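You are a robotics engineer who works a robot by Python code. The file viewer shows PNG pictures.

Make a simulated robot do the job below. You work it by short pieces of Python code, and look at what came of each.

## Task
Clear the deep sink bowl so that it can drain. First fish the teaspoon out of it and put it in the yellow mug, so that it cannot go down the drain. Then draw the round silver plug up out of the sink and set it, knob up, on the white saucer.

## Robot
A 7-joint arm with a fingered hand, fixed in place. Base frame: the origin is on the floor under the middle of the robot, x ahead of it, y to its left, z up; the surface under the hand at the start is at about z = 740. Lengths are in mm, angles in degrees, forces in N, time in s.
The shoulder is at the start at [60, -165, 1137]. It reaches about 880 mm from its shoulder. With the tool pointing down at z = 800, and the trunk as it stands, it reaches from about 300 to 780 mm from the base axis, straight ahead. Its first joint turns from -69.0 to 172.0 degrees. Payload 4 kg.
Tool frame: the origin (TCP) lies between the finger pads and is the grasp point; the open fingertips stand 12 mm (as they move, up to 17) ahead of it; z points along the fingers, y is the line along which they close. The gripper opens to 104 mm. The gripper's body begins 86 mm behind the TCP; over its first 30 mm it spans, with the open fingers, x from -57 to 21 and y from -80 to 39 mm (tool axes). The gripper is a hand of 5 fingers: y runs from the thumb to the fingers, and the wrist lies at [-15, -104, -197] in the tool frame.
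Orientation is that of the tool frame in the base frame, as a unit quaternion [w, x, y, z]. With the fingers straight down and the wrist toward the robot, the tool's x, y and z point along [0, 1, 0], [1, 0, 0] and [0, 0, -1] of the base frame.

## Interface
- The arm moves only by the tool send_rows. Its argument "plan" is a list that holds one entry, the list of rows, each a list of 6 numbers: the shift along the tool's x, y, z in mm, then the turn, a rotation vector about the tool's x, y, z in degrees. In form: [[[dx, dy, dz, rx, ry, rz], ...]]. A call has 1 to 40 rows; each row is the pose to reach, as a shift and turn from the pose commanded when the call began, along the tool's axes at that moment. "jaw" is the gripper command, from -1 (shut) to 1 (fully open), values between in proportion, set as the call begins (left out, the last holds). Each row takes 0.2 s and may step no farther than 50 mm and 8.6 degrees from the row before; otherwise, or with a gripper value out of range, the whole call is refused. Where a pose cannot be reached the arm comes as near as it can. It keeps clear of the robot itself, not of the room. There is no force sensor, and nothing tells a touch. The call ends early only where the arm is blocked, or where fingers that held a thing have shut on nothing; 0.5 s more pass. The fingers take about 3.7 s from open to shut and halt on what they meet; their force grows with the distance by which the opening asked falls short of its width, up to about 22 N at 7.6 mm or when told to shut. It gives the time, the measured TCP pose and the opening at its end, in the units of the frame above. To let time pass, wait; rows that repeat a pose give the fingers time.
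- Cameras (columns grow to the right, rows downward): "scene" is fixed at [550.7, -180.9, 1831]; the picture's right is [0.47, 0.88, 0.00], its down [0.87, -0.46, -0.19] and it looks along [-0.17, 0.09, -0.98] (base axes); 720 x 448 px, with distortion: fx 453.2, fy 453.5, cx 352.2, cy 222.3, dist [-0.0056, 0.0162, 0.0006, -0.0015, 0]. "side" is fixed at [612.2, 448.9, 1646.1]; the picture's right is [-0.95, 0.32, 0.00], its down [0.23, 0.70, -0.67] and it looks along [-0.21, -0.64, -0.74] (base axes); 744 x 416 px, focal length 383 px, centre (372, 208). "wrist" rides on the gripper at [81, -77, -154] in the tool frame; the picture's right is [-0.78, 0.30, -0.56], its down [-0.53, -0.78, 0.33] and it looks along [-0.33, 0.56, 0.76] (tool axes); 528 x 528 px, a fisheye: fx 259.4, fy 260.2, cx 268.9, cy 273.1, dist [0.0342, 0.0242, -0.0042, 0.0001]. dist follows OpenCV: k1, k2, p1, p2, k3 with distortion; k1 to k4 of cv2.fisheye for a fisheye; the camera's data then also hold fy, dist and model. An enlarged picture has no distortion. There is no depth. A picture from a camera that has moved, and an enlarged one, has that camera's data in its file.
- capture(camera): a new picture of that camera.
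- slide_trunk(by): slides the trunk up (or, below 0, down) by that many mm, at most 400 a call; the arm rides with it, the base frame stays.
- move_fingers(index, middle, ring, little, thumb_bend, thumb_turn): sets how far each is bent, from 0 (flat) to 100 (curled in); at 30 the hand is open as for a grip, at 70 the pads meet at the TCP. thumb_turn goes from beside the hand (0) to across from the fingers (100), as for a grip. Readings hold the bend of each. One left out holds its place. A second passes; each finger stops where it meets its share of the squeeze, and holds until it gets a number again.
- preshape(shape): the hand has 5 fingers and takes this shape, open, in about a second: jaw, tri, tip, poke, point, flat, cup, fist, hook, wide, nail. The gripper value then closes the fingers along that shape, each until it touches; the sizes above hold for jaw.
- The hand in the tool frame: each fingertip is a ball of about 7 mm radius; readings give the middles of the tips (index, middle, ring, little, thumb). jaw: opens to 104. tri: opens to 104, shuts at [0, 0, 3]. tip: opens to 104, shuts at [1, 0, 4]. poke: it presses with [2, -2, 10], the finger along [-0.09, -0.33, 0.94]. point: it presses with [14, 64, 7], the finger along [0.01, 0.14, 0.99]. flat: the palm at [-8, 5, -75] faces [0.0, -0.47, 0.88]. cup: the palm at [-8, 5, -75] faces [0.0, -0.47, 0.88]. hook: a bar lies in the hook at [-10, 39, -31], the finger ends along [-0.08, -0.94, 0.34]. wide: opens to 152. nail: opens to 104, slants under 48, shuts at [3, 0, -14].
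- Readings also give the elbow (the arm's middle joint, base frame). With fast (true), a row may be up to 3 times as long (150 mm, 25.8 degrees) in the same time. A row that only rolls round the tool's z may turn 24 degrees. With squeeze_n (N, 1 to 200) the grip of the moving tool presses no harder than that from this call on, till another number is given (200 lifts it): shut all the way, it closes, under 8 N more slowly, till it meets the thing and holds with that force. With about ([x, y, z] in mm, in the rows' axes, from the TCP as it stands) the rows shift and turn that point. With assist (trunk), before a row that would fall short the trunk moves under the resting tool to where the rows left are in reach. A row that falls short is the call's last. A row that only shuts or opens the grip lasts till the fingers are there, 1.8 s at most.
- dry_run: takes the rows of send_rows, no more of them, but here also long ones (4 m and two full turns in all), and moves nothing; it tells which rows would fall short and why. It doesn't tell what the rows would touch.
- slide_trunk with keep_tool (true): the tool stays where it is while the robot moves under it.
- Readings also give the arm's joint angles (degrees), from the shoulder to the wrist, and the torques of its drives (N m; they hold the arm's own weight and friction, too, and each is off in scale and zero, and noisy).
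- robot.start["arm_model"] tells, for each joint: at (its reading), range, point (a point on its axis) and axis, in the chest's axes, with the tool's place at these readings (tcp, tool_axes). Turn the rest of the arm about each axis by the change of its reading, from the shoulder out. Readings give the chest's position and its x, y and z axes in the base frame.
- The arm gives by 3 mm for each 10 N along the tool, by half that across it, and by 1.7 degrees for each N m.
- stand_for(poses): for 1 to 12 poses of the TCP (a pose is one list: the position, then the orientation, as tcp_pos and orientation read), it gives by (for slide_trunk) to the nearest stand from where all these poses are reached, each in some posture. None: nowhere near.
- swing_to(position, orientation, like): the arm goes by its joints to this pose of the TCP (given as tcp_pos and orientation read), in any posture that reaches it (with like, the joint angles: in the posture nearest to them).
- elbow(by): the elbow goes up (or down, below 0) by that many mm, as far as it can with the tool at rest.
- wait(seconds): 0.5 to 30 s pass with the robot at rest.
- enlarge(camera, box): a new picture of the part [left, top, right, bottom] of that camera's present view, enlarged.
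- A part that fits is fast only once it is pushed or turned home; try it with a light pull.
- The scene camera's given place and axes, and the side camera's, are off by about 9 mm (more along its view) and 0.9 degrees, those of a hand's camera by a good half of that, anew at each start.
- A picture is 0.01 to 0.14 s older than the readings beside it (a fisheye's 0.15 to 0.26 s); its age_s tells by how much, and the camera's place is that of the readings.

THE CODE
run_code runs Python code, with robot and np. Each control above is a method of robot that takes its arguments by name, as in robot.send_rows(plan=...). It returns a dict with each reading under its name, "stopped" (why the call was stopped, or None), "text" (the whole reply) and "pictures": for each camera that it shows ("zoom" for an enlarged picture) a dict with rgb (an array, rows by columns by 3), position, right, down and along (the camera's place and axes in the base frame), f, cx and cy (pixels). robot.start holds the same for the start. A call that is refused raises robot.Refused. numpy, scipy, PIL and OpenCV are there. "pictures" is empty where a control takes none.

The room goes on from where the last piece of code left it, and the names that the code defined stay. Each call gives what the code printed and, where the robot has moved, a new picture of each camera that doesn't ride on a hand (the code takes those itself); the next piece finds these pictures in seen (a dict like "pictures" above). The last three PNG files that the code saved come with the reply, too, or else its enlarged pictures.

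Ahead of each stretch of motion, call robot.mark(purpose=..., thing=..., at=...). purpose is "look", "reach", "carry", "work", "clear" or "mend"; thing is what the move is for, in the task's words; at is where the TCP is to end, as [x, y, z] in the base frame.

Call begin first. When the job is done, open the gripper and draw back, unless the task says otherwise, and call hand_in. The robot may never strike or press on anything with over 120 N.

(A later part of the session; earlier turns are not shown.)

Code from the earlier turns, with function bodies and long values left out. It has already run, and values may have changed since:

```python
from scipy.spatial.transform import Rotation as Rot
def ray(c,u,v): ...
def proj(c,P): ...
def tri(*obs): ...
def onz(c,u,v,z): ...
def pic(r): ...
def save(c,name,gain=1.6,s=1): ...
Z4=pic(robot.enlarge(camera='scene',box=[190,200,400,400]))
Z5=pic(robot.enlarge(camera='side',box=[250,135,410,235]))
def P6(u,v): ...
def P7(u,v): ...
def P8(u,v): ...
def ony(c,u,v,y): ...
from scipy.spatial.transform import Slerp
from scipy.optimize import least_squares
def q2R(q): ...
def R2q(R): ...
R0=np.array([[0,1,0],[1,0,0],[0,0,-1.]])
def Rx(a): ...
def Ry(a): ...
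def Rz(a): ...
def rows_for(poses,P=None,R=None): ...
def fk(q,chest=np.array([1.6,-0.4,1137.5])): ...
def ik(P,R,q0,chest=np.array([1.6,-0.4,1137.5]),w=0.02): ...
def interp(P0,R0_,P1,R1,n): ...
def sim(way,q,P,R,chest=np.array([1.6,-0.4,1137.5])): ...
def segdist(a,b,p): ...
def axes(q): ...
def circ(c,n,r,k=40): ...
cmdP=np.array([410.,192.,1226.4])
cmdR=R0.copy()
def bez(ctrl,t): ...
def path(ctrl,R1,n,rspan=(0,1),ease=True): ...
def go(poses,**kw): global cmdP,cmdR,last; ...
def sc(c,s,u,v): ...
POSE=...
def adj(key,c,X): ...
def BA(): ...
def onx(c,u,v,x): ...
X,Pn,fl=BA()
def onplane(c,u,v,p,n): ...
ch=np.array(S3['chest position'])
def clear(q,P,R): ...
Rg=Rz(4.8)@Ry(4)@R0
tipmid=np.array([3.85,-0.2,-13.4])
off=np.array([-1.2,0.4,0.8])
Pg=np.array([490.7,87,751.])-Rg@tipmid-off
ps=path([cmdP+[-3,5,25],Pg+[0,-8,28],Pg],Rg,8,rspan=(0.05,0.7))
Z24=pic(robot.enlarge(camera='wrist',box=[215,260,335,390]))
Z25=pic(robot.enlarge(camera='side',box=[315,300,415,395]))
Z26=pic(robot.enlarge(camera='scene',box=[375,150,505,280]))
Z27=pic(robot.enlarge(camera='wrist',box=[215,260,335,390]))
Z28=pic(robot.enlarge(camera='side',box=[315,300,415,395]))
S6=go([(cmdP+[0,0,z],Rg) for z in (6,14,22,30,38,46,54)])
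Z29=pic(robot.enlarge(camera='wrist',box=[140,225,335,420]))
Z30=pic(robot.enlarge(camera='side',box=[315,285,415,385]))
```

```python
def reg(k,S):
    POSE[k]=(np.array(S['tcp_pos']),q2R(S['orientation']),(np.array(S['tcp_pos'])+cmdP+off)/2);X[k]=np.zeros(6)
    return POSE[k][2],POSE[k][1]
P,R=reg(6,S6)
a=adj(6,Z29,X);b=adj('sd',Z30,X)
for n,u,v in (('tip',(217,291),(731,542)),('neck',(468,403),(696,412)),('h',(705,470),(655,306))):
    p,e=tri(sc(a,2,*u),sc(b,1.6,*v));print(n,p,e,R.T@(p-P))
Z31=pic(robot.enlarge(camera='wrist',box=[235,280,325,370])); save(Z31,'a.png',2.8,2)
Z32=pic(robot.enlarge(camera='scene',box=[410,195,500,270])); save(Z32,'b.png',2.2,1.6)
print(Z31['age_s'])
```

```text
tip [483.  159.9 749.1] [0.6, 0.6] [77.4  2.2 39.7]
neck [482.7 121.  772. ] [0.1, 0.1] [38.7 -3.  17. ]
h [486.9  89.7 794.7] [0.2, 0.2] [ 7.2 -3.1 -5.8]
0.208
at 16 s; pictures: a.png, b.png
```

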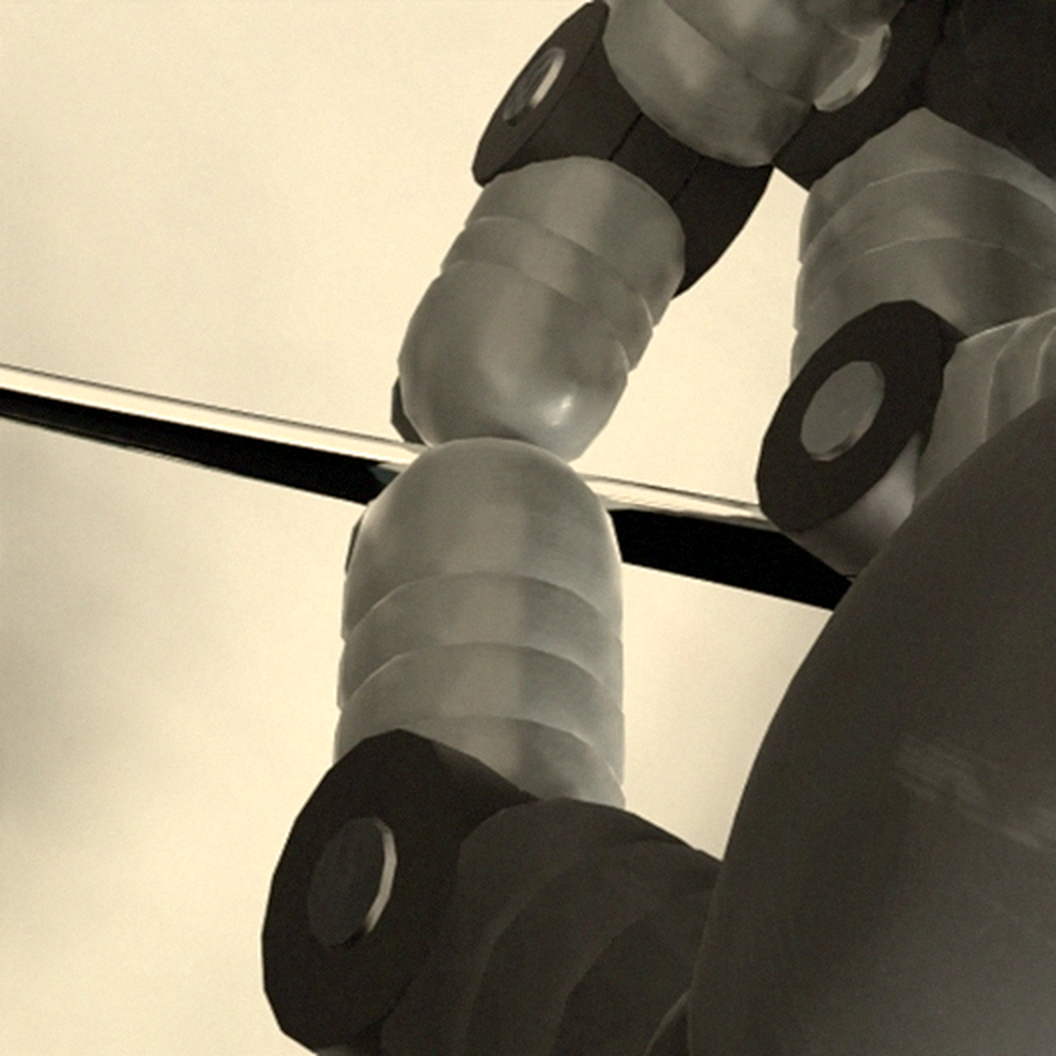

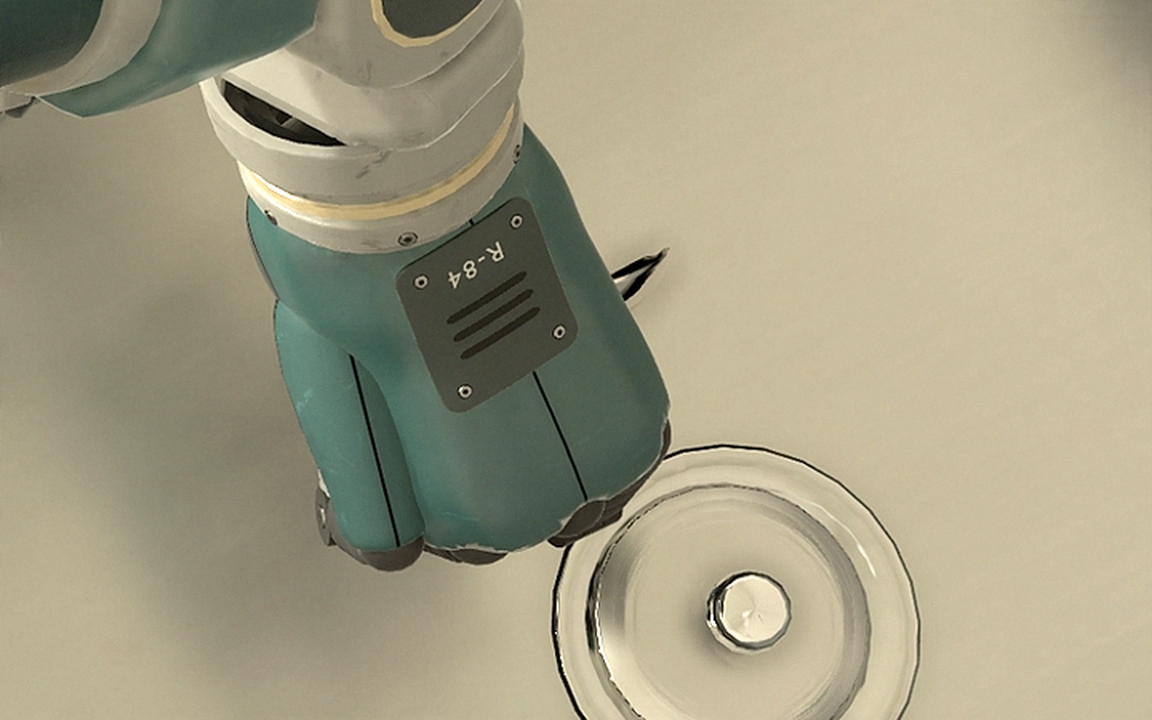

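```python
Rm=Rz(-15)@Rx(-52)@R0
Rmid=Slerp([0,1],Rot.from_matrix([cmdR,Rm]))(0.8).as_matrix()
ps=path([[496,78,860],[484,25,950]],Rmid,13)
print(robot.dry_run(plan=[rows_for(ps+[([440,-100,1100],Rm),([398,-219,1115],Rm),([398,-219,1010],Rm)])])['text'])
q=np.array(S6['joint angles'])
for p,r in ps:
    q,e=ik(p,r,q,ch);print(p,q,round(clear(q,p,r)),'cam',p+r@[81,-77,-154])
```

```text
every row is in reach
fingertips at the last pose, as now bent (base frame): [[404.0, -207.0, 1017.0], [404.0, -180.0, 1053.0], [400.0, -184.0, 1071.0], [399.0, -187.0, 1083.0], [390.0, -204.0, 1019.0]]
[492.1  82.3 793.1] [  68.4    7.4 -121.    82.3 -149.6   59.2  -75.8] 53 cam [420.1 161.7 950.4]
[492.5  81.2 802.6] [  69.6    6.5 -120.8   82.9 -147.3   62.2  -76.9] 58 cam [421.7 167.7 956.5]
[492.8  79.3 815.1] [  71.     5.3 -120.6   83.5 -144.4   66.2  -78.3] 66 cam [423.6 175.  964.3]
[492.9  76.2 830. ] [  72.7    3.9 -120.2   84.  -141.2   70.9  -79.8] 74 cam [425.9 182.6 972.8]
[492.6  71.8 846.4] [  74.4    2.4 -119.8   84.3 -137.9   75.9  -81.3] 82 cam [428.4 189.6 981.3]
[492.   66.2 863.5] [  76.1    0.9 -119.4   84.3 -134.6   81.   -82.8] 92 cam [430.9 195.4 989.2]
[491.   59.7 880.7] [  77.7   -0.5 -119.1   84.1 -131.6   86.   -84.2] 102 cam [433.4 199.6 996.1]
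[489.8  52.6 897.2] [  79.1   -1.9 -118.9   83.8 -128.9   90.6  -85.5] 111 cam [ 435.7  202.2 1001.7]
[488.4  45.4 912.5] [  80.3   -3.1 -118.9   83.4 -126.6   94.9  -86.7] 120 cam [ 437.9  203.1 1006.1]
[487.   38.5 926. ] [  81.4   -4.1 -118.9   82.9 -124.7   98.5  -87.8] 128 cam [ 439.9  202.9 1009.4]
[485.7  32.4 937. ] [  82.2   -4.8 -119.1   82.5 -123.2  101.5  -88.6] 134 cam [ 441.5  201.8 1011.7]
[484.6  27.8 945.2] [  82.7   -5.4 -119.2   82.2 -122.1  103.6  -89.2] 138 cam [ 442.6  200.5 1013.1]
[484.  25. 950.] [  83.1   -5.6 -119.3   82.1 -121.6  104.8  -89.6] 141 cam [ 443.3  199.6 1013.8]
at 16 s; pictures: scene, side
```

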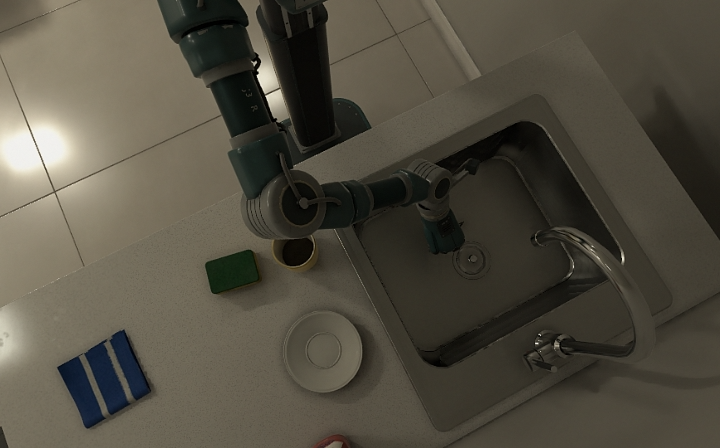

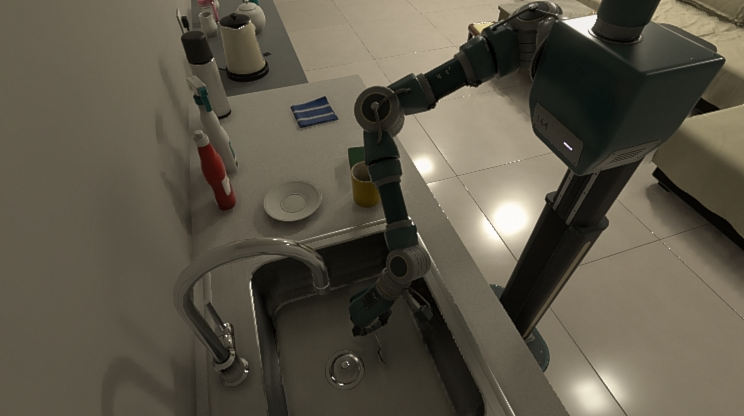

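```python
S7=go(ps)
Z33=pic(robot.enlarge(camera='wrist',box=[140,225,335,420])); save(Z33,'a.png',2.2,2)
Z34=pic(robot.enlarge(camera='wrist',box=[235,280,325,370])); save(Z34,'b.png',2.8,2)
Z35=pic(robot.enlarge(camera='side',box=[320,240,430,340])); save(Z35,'c.png',2.2,1.6)
```

```text
time: 19.1
tcp_pos: [482.4, 24.0, 950.4]
orientation: [0.21, 0.72, 0.596, -0.288]
grip_width: 0.0
shape: nail
bend: [76.0, 100.0, 100.0, 100.0, 50.0, 100.0]
fingertips: [[4.1, 3.9, -13.9], [-9.1, -2.0, -57.3], [-25.9, -5.0, -63.8], [-36.4, -6.0, -68.5], [0.9, -9.3, -15.1]]
joint angles: [75.7, -1.6, -109.3, 83.4, -133.0, 112.8, -94.7]
joint torques: [16.97, -2.88, 5.87, 2.22, -0.66, 0.58, -0.16]
elbow: [385.2, -136.3, 1225.2]
joints allow a turn about the tool's z of: [40.0, -70.0]
trunk travel left (down, up): [-812.0, 98.0]
chest position: [4.0, -1.4, 1317.5]
chest axes: [[1.0, 0.0, -0.0029], [0.0, 1.0, 0.0006], [0.0029, -0.0006, 1.0]]
STOP None cmd [484.  25. 950.]
at 19 s; pictures: scene, side, a.png, b.png, c.png
```

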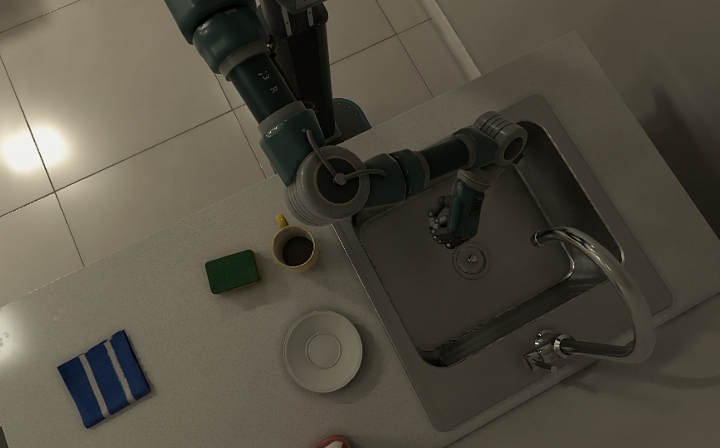

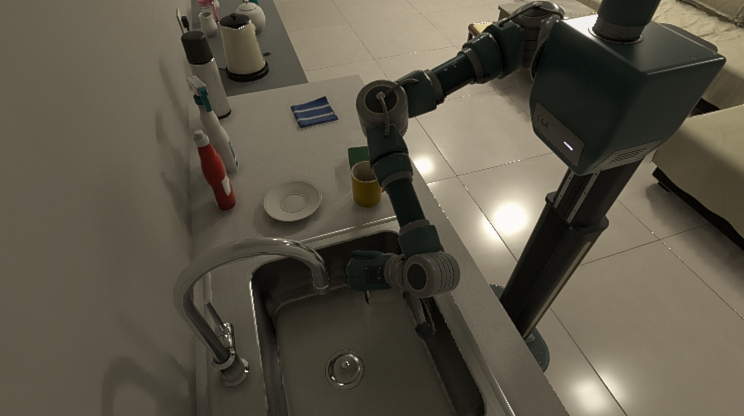

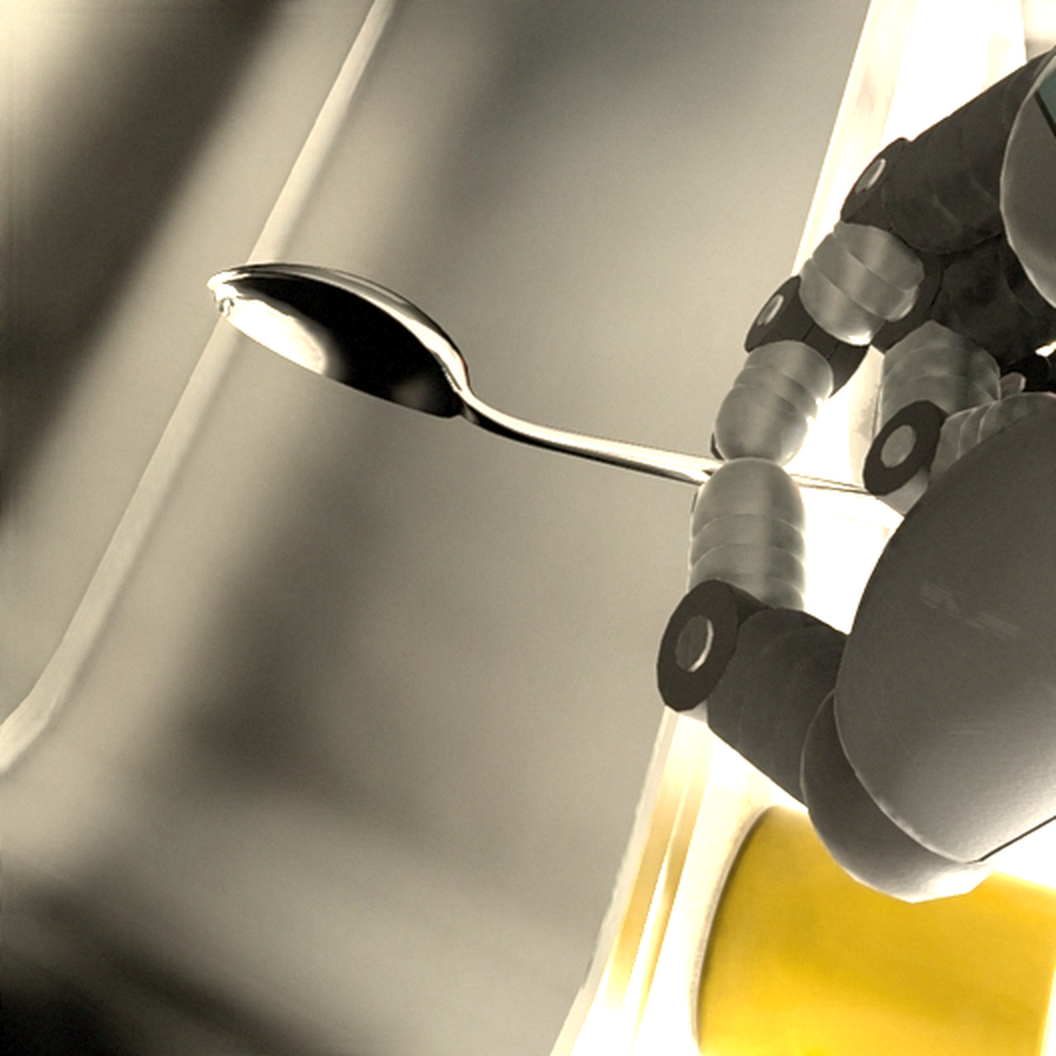

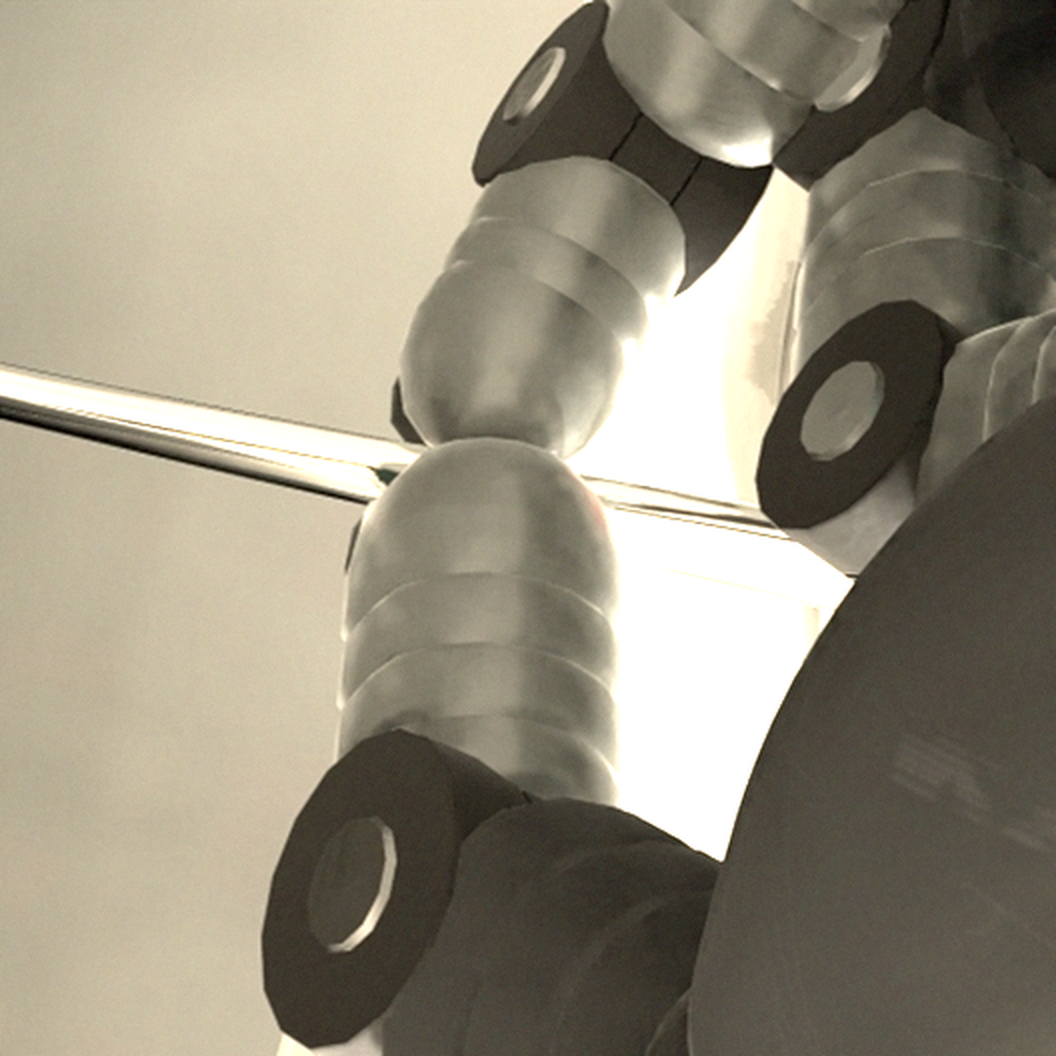

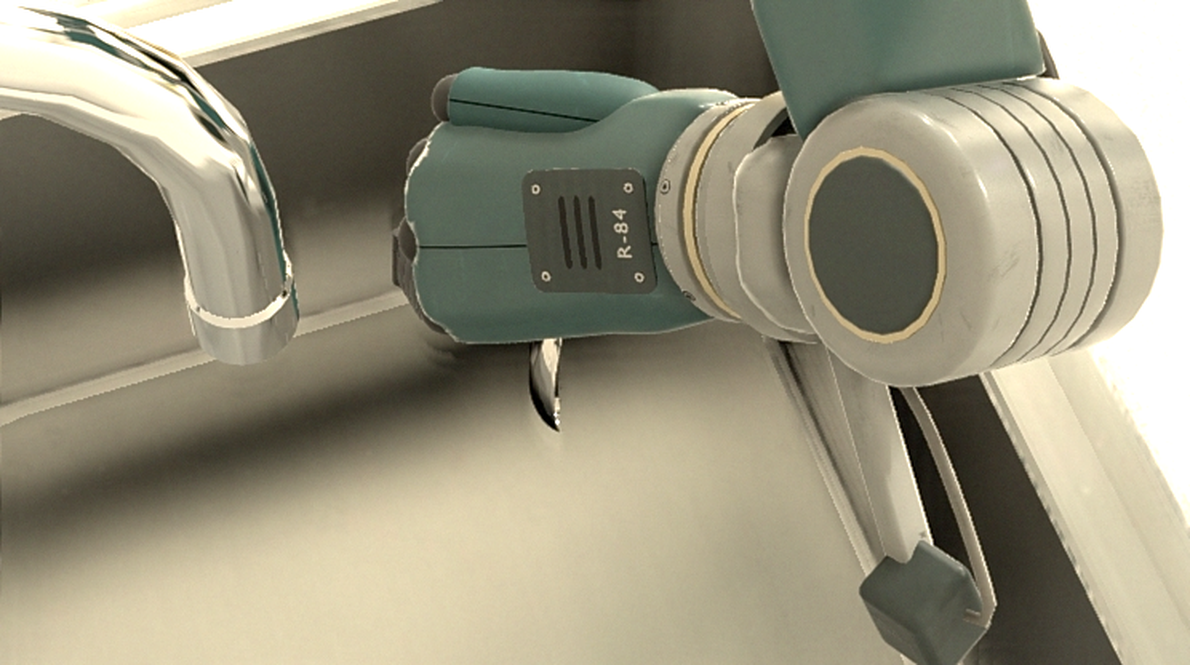

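```python
P,R=reg(7,S7)
p,e=tri(sc(adj(7,Z33,X),2,208,285),sc(adj('sd',Z35,X),1.6,558,432));tipT=R.T@(p-P);print(p,e,tipT,R@tipT,R@[2.5,-3,-9])
Rm=cmdR.copy()
mug=Pn['mug']
bowlc=Rm@np.array([59,1,26.5]);print('bowl centre off',bowlc)
Pa=np.array([mug[0]-bowlc[0]+1,mug[1]-bowlc[1]+4,1106.])
ps=path([[470,-15,1060],Pa+[15,50,45],Pa],Rm,15)
for p,r in ps: print(p+r@tipT)
dr=robot.dry_run(plan=[rows_for(ps+[(Pa-[0,0,98],Rm)])])['text'];print(dr)
if 'every row is in reach' in dr:
    robot.mark(purpose='carry',thing='teaspoon',at=[float(Pa[0]),float(Pa[1]),1008.])
    S8=go(ps)
    Z36=pic(robot.enlarge(camera='wrist',box=[40,170,320,400])); save(Z36,'a.png',1.5,2)
    Z37=pic(robot.enlarge(camera='scene',box=[250,200,350,290])); save(Z37,'b.png',2,1.6)
    Z38=pic(robot.enlarge(camera='side',box=[315,115,425,215])); save(Z38,'c.png',1.8,1.6)
```

```text
[487.1  62.  874.8] [1.5, 1.5] [78.4 -0.  31.7] [  4.5  37.3 -75.8] [-1.1  8.3  5.2]
bowl centre off [  4.   26.1 -59.1]
[487.3  58.8 882.6]
[485.1  52.3 896.1]
[481.5  42.  913.2]
[476.6  27.7 932.5]
[470.3   9.5 952.5]
[463.  -12.  972.2]
[454.8 -36.1 990.7]
[ 446.   -62.  1007.3]
[ 437.   -88.7 1021.3]
[ 428.1 -115.3 1032.1]
[ 419.6 -140.8 1039.1]
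[ 412.  -163.9 1041.9]
[ 405.8 -183.1 1040.2]
[ 401.5 -196.7 1035.3]
[ 399.3 -204.  1030.1]
every row is in reach
fingertips at the last pose, as now bent (base frame): [[400.0, -230.0, 1017.0], [398.0, -210.0, 1058.0], [395.0, -218.0, 1074.0], [394.0, -222.0, 1085.0], [386.0, -228.0, 1019.0]]
time: 22.6
tcp_pos: [394.0, -241.2, 1106.7]
orientation: [0.21, 0.718, 0.597, -0.288]
grip_width: 0.0
shape: nail
bend: [76.0, 100.0, 100.0, 100.0, 50.0, 100.0]
fingertips: [[4.1, 3.9, -13.9], [-9.1, -2.0, -57.3], [-25.9, -5.0, -63.8], [-36.4, -6.0, -68.5], [4.0, -9.6, -14.6]]
joint angles: [119.8, 39.7, -133.8, 138.5, -119.4, 102.4, -88.0]
joint torques: [12.14, -3.1, 5.0, 0.95, -0.58, 0.67, -0.14]
elbow: [300.5, -370.8, 1439.7]
joints allow a turn about the tool's z of: [280.0, -60.0]
trunk travel left (down, up): [-812.0, 98.0]
chest position: [3.2, -3.7, 1318.4]
chest axes: [[1.0, 0.0, -0.0021], [0.0, 1.0, 0.0025], [0.0021, -0.0025, 1.0]]
STOP None cmd [ 394.7 -241.2 1106. ]
at 23 s; pictures: scene, side, a.png, b.png, c.png
```

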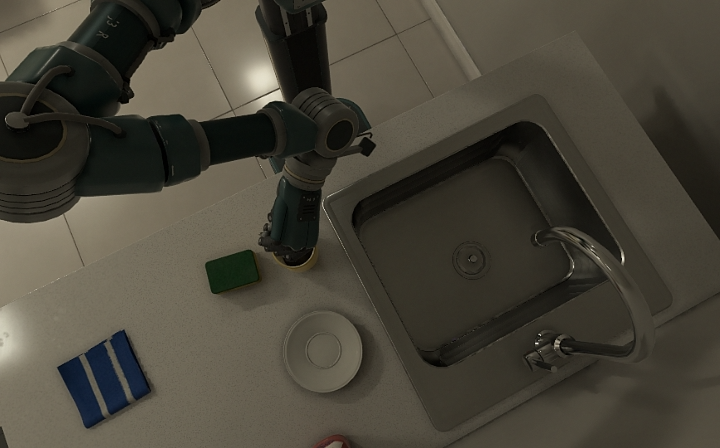

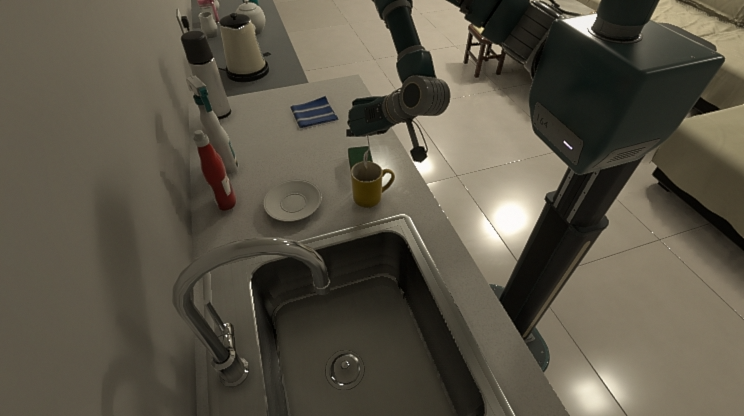

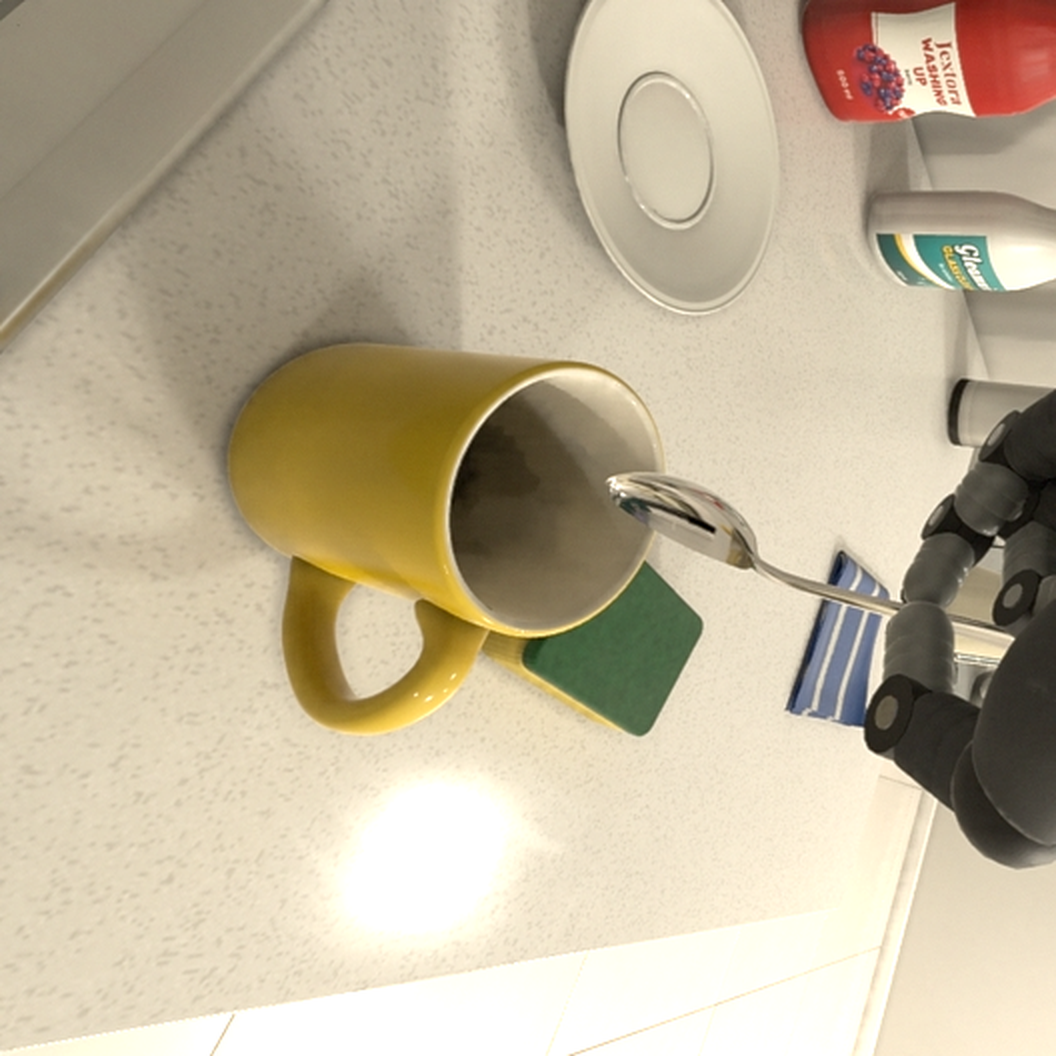

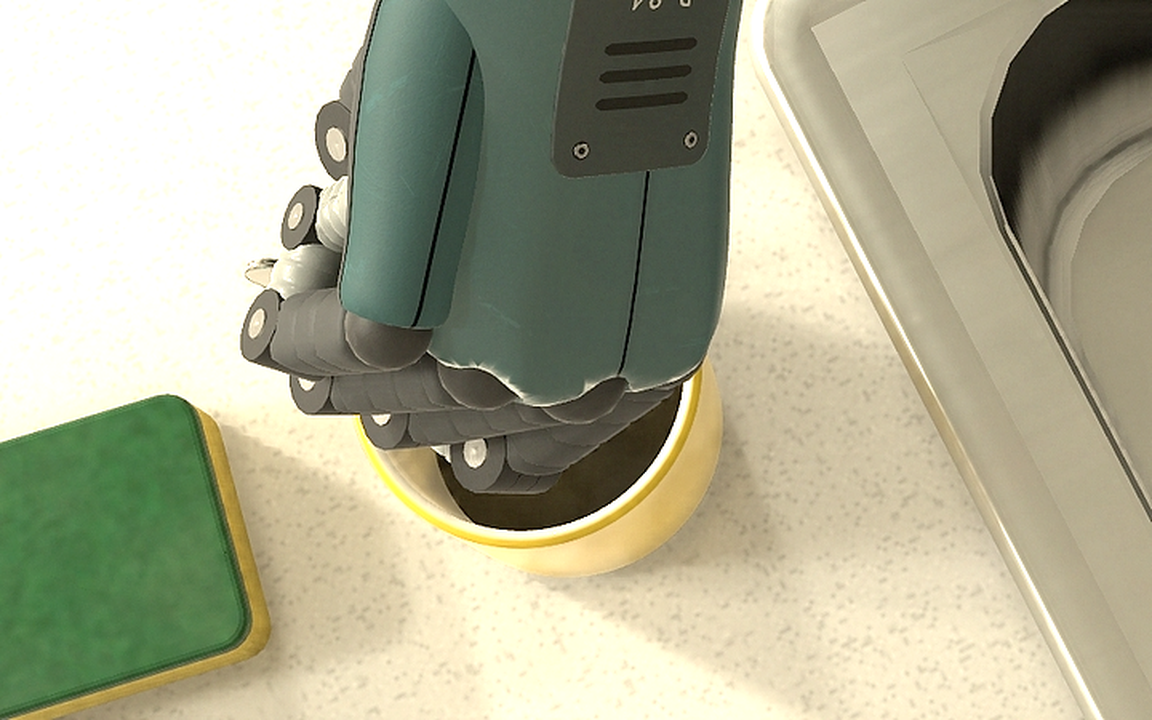

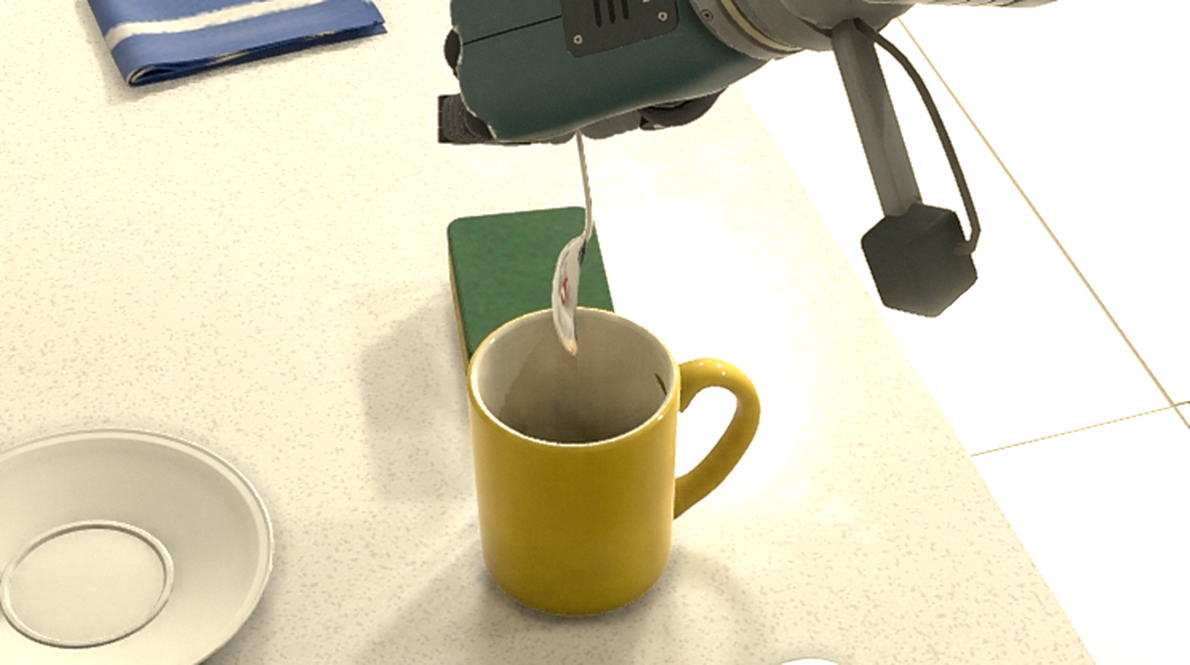

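```python
P,R=reg(8,S8)
a=adj(8,Z36,X);b=adj('sd',Z38,X);c=adj('sc',Z37,X)
for n,u,v in (('tip',(605,482),(574,355)),('neck',(757,564),(586,236))):
    p,e=tri(sc(a,2,*u),sc(b,1.6,*v));print(n,p,e,R.T@(p-P))
def fitcirc(obs,x0):
    def f(x):
        r=[]
        for o in obs:
            a,d=ray(*o);p=a+d*(x[2]-a[2])/d[2];r.append(np.linalg.norm(p[:2]-x[:2])-x[3])
        return r
    s=least_squares(f,x0);return s.x,np.abs(s.fun).max().round(1)
print('mug inner rim',fitcirc([sc(a,2,*u) for u in [(444,510),(470,432),(565,369),(630,392),(660,455),(610,597),(530,632),(470,595)]]+[sc(b,1.6,*u) for u in [(473,377),(572,445),(676,385),(500,424),(640,428),(520,320),(630,323)]]+[sc(c,1.6,*u) for u in [(400,480),(520,538),(640,490),(692,390)]],[398,-219,1001,38]))
print('saucer ring',fitcirc([sc(a,2,*u) for u in [(618,135),(660,71),(715,160),(678,229),(635,197),(698,102)]]+[(adj('sc',Z4,X),*u) for u in [(383,338),(464,338),(423,297),(424,379.5)]]+[(adj('sd',Z5,X),*u) for u in [(165,286),(275,277),(228,242),(213,322.5)]],[589,-261,913,33]))
print('saucer rim',fitcirc([sc(a,2,*u) for u in [(565,110),(600,240),(697,315),(760,262),(780,170),(750,45)]]+[(adj('sc',Z4,X),*u) for u in [(334,340),(512,341),(423,248),(423,433)]]+[(adj('sd',Z5,X),*u) for u in [(96,282),(338,258),(235,185),(200,358)]],[589,-261,925,75]))
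```

```text
tip [ 403.1 -203.7 1028.3] [0.7, 0.7] [80.8  5.1 32.9]
neck [ 393.7 -215.1 1072.7] [1.1, 1.1] [41.7 -3.8  8.7]
mug inner rim (array([ 400. , -217.1, 1006. ,   37.2]), np.float64(2.2))
saucer ring (array([ 589.3, -258.5,  918.8,   34.2]), np.float64(2.6))
saucer rim (array([ 589. , -257.8,  932.5,   74.4]), np.float64(3.8))
at 23 s; pictures: none, as the robot has not moved
```

```python
S9=go(path([[395.5,-240,1011]],Rm,8))
Z39=pic(robot.enlarge(camera='wrist',box=[170,230,340,400])); save(Z39,'a.png',1.7,2)
```

```text
time: 24.6
tcp_pos: [394.7, -240.6, 1012.1]
orientation: [0.21, 0.72, 0.595, -0.288]
grip_width: 0.0
shape: nail
bend: [76.0, 100.0, 100.0, 100.0, 50.0, 100.0]
fingertips: [[5.6, 4.1, -12.7], [-9.1, -2.0, -57.3], [-25.9, -5.0, -63.8], [-36.4, -6.0, -68.5], [2.9, -10.1, -15.0]]
joint angles: [105.1, 34.6, -139.7, 132.4, -131.1, 100.0, -78.7]
joint torques: [12.69, -2.2, 4.66, 2.56, -0.63, 0.72, -0.08]
elbow: [342.8, -344.8, 1377.4]
joints allow a turn about the tool's z of: [270.0, -70.0]
trunk travel left (down, up): [-812.0, 98.0]
chest position: [3.5, -3.7, 1318.4]
chest axes: [[1.0, 0.0, -0.0024], [0.0, 1.0, 0.0024], [0.0024, -0.0024, 1.0]]
STOP None cmd [ 395.5 -240.  1011. ]
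at 25 s; pictures: scene, side, a.png
```

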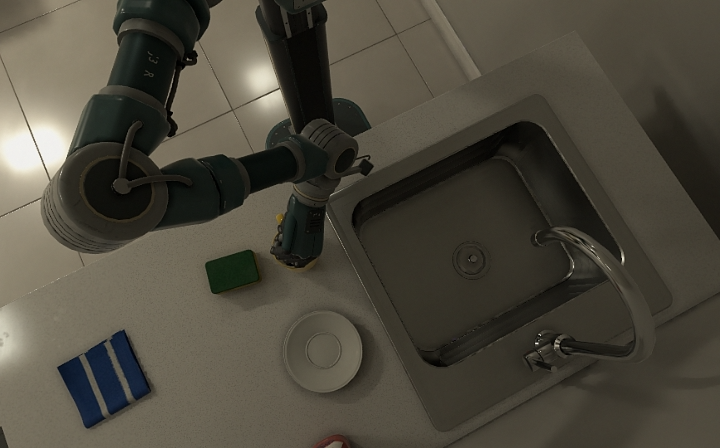

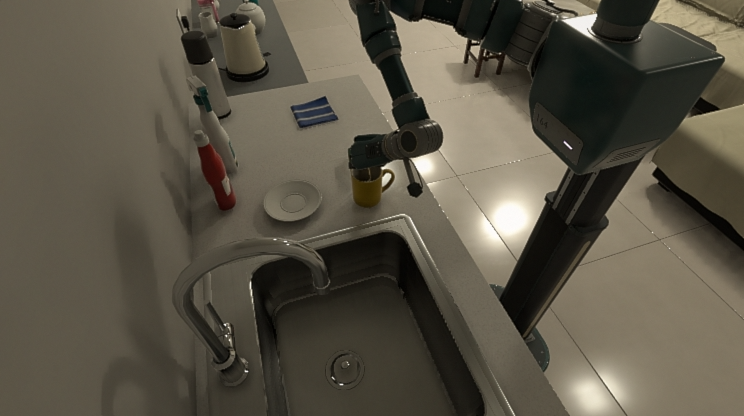

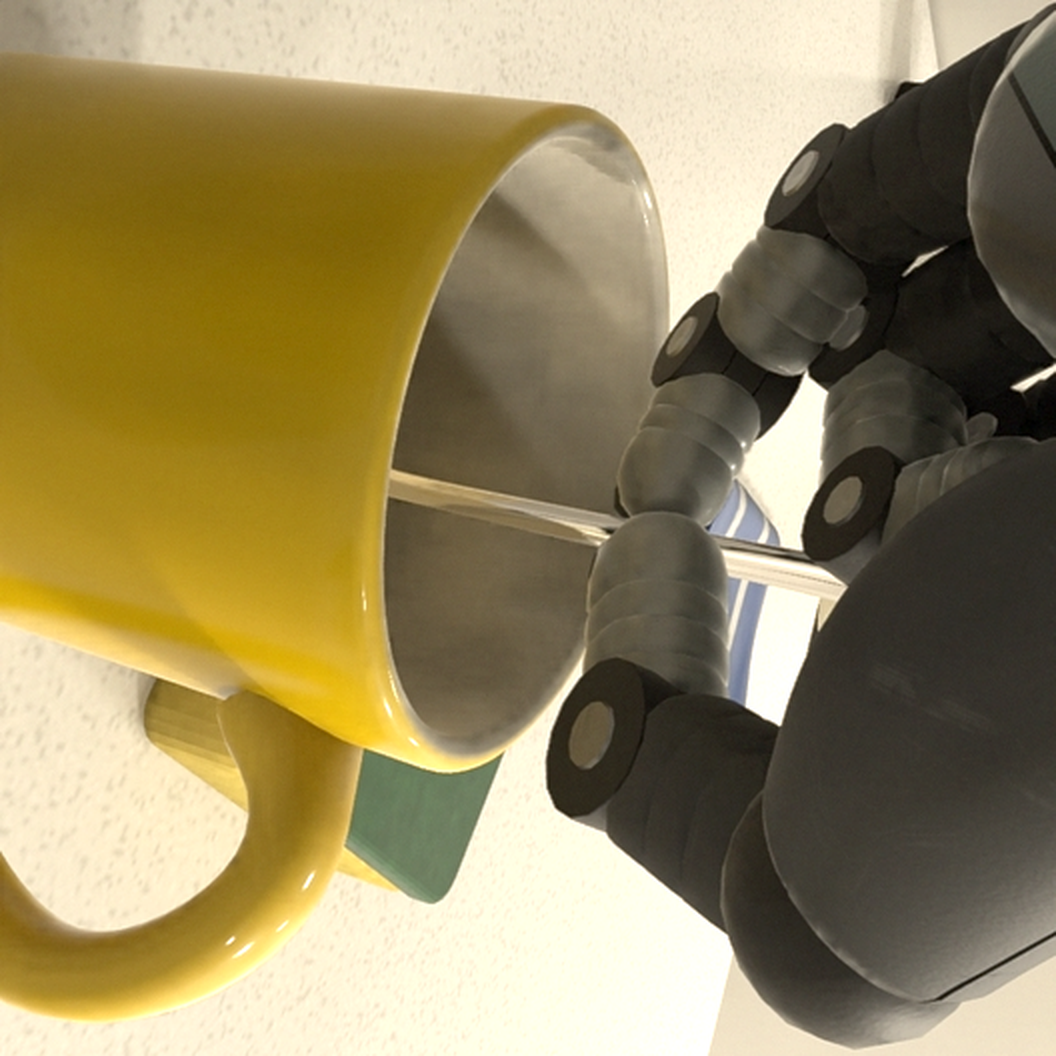

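```python
robot.mark(purpose='clear',thing='teaspoon',at=[405,-190,1060])
S10=go([(cmdP,Rm)],jaw=-1+2*24/104)
Z40=pic(robot.enlarge(camera='wrist',box=[170,230,340,400])); save(Z40,'a.png',1.7,2)
Z41=pic(robot.enlarge(camera='scene',box=[425,225,520,295])); save(Z41,'b.png',2.2,1.6)
Z42=pic(robot.enlarge(camera='side',box=[305,335,385,405])); save(Z42,'c.png',2,1.6)
```

```text
time: 26.1
tcp_pos: [393.7, -241.0, 1011.5]
orientation: [0.21, 0.72, 0.596, -0.287]
grip_width: 23.0
shape: nail
bend: [71.0, 93.0, 96.0, 97.0, 50.0, 100.0]
fingertips: [[2.0, 19.7, -12.8], [-9.3, -3.4, -46.9], [-25.0, -5.6, -57.4], [-37.0, -6.9, -63.0], [2.5, -20.1, -14.9]]
joint angles: [105.0, 34.5, -139.7, 132.4, -131.2, 100.0, -78.6]
joint torques: [13.56, -1.29, 4.33, 2.35, -0.51, 0.73, -0.15]
elbow: [343.5, -347.2, 1377.5]
joints allow a turn about the tool's z of: [270.0, -70.0]
trunk travel left (down, up): [-812.0, 98.0]
chest position: [3.5, -3.6, 1318.4]
chest axes: [[1.0, 0.0, -0.0023], [0.0, 1.0, 0.0024], [0.0023, -0.0024, 1.0]]
STOP None cmd [ 395.5 -240.  1011. ]
at 26 s; pictures: scene, side, a.png, b.png, c.png
```

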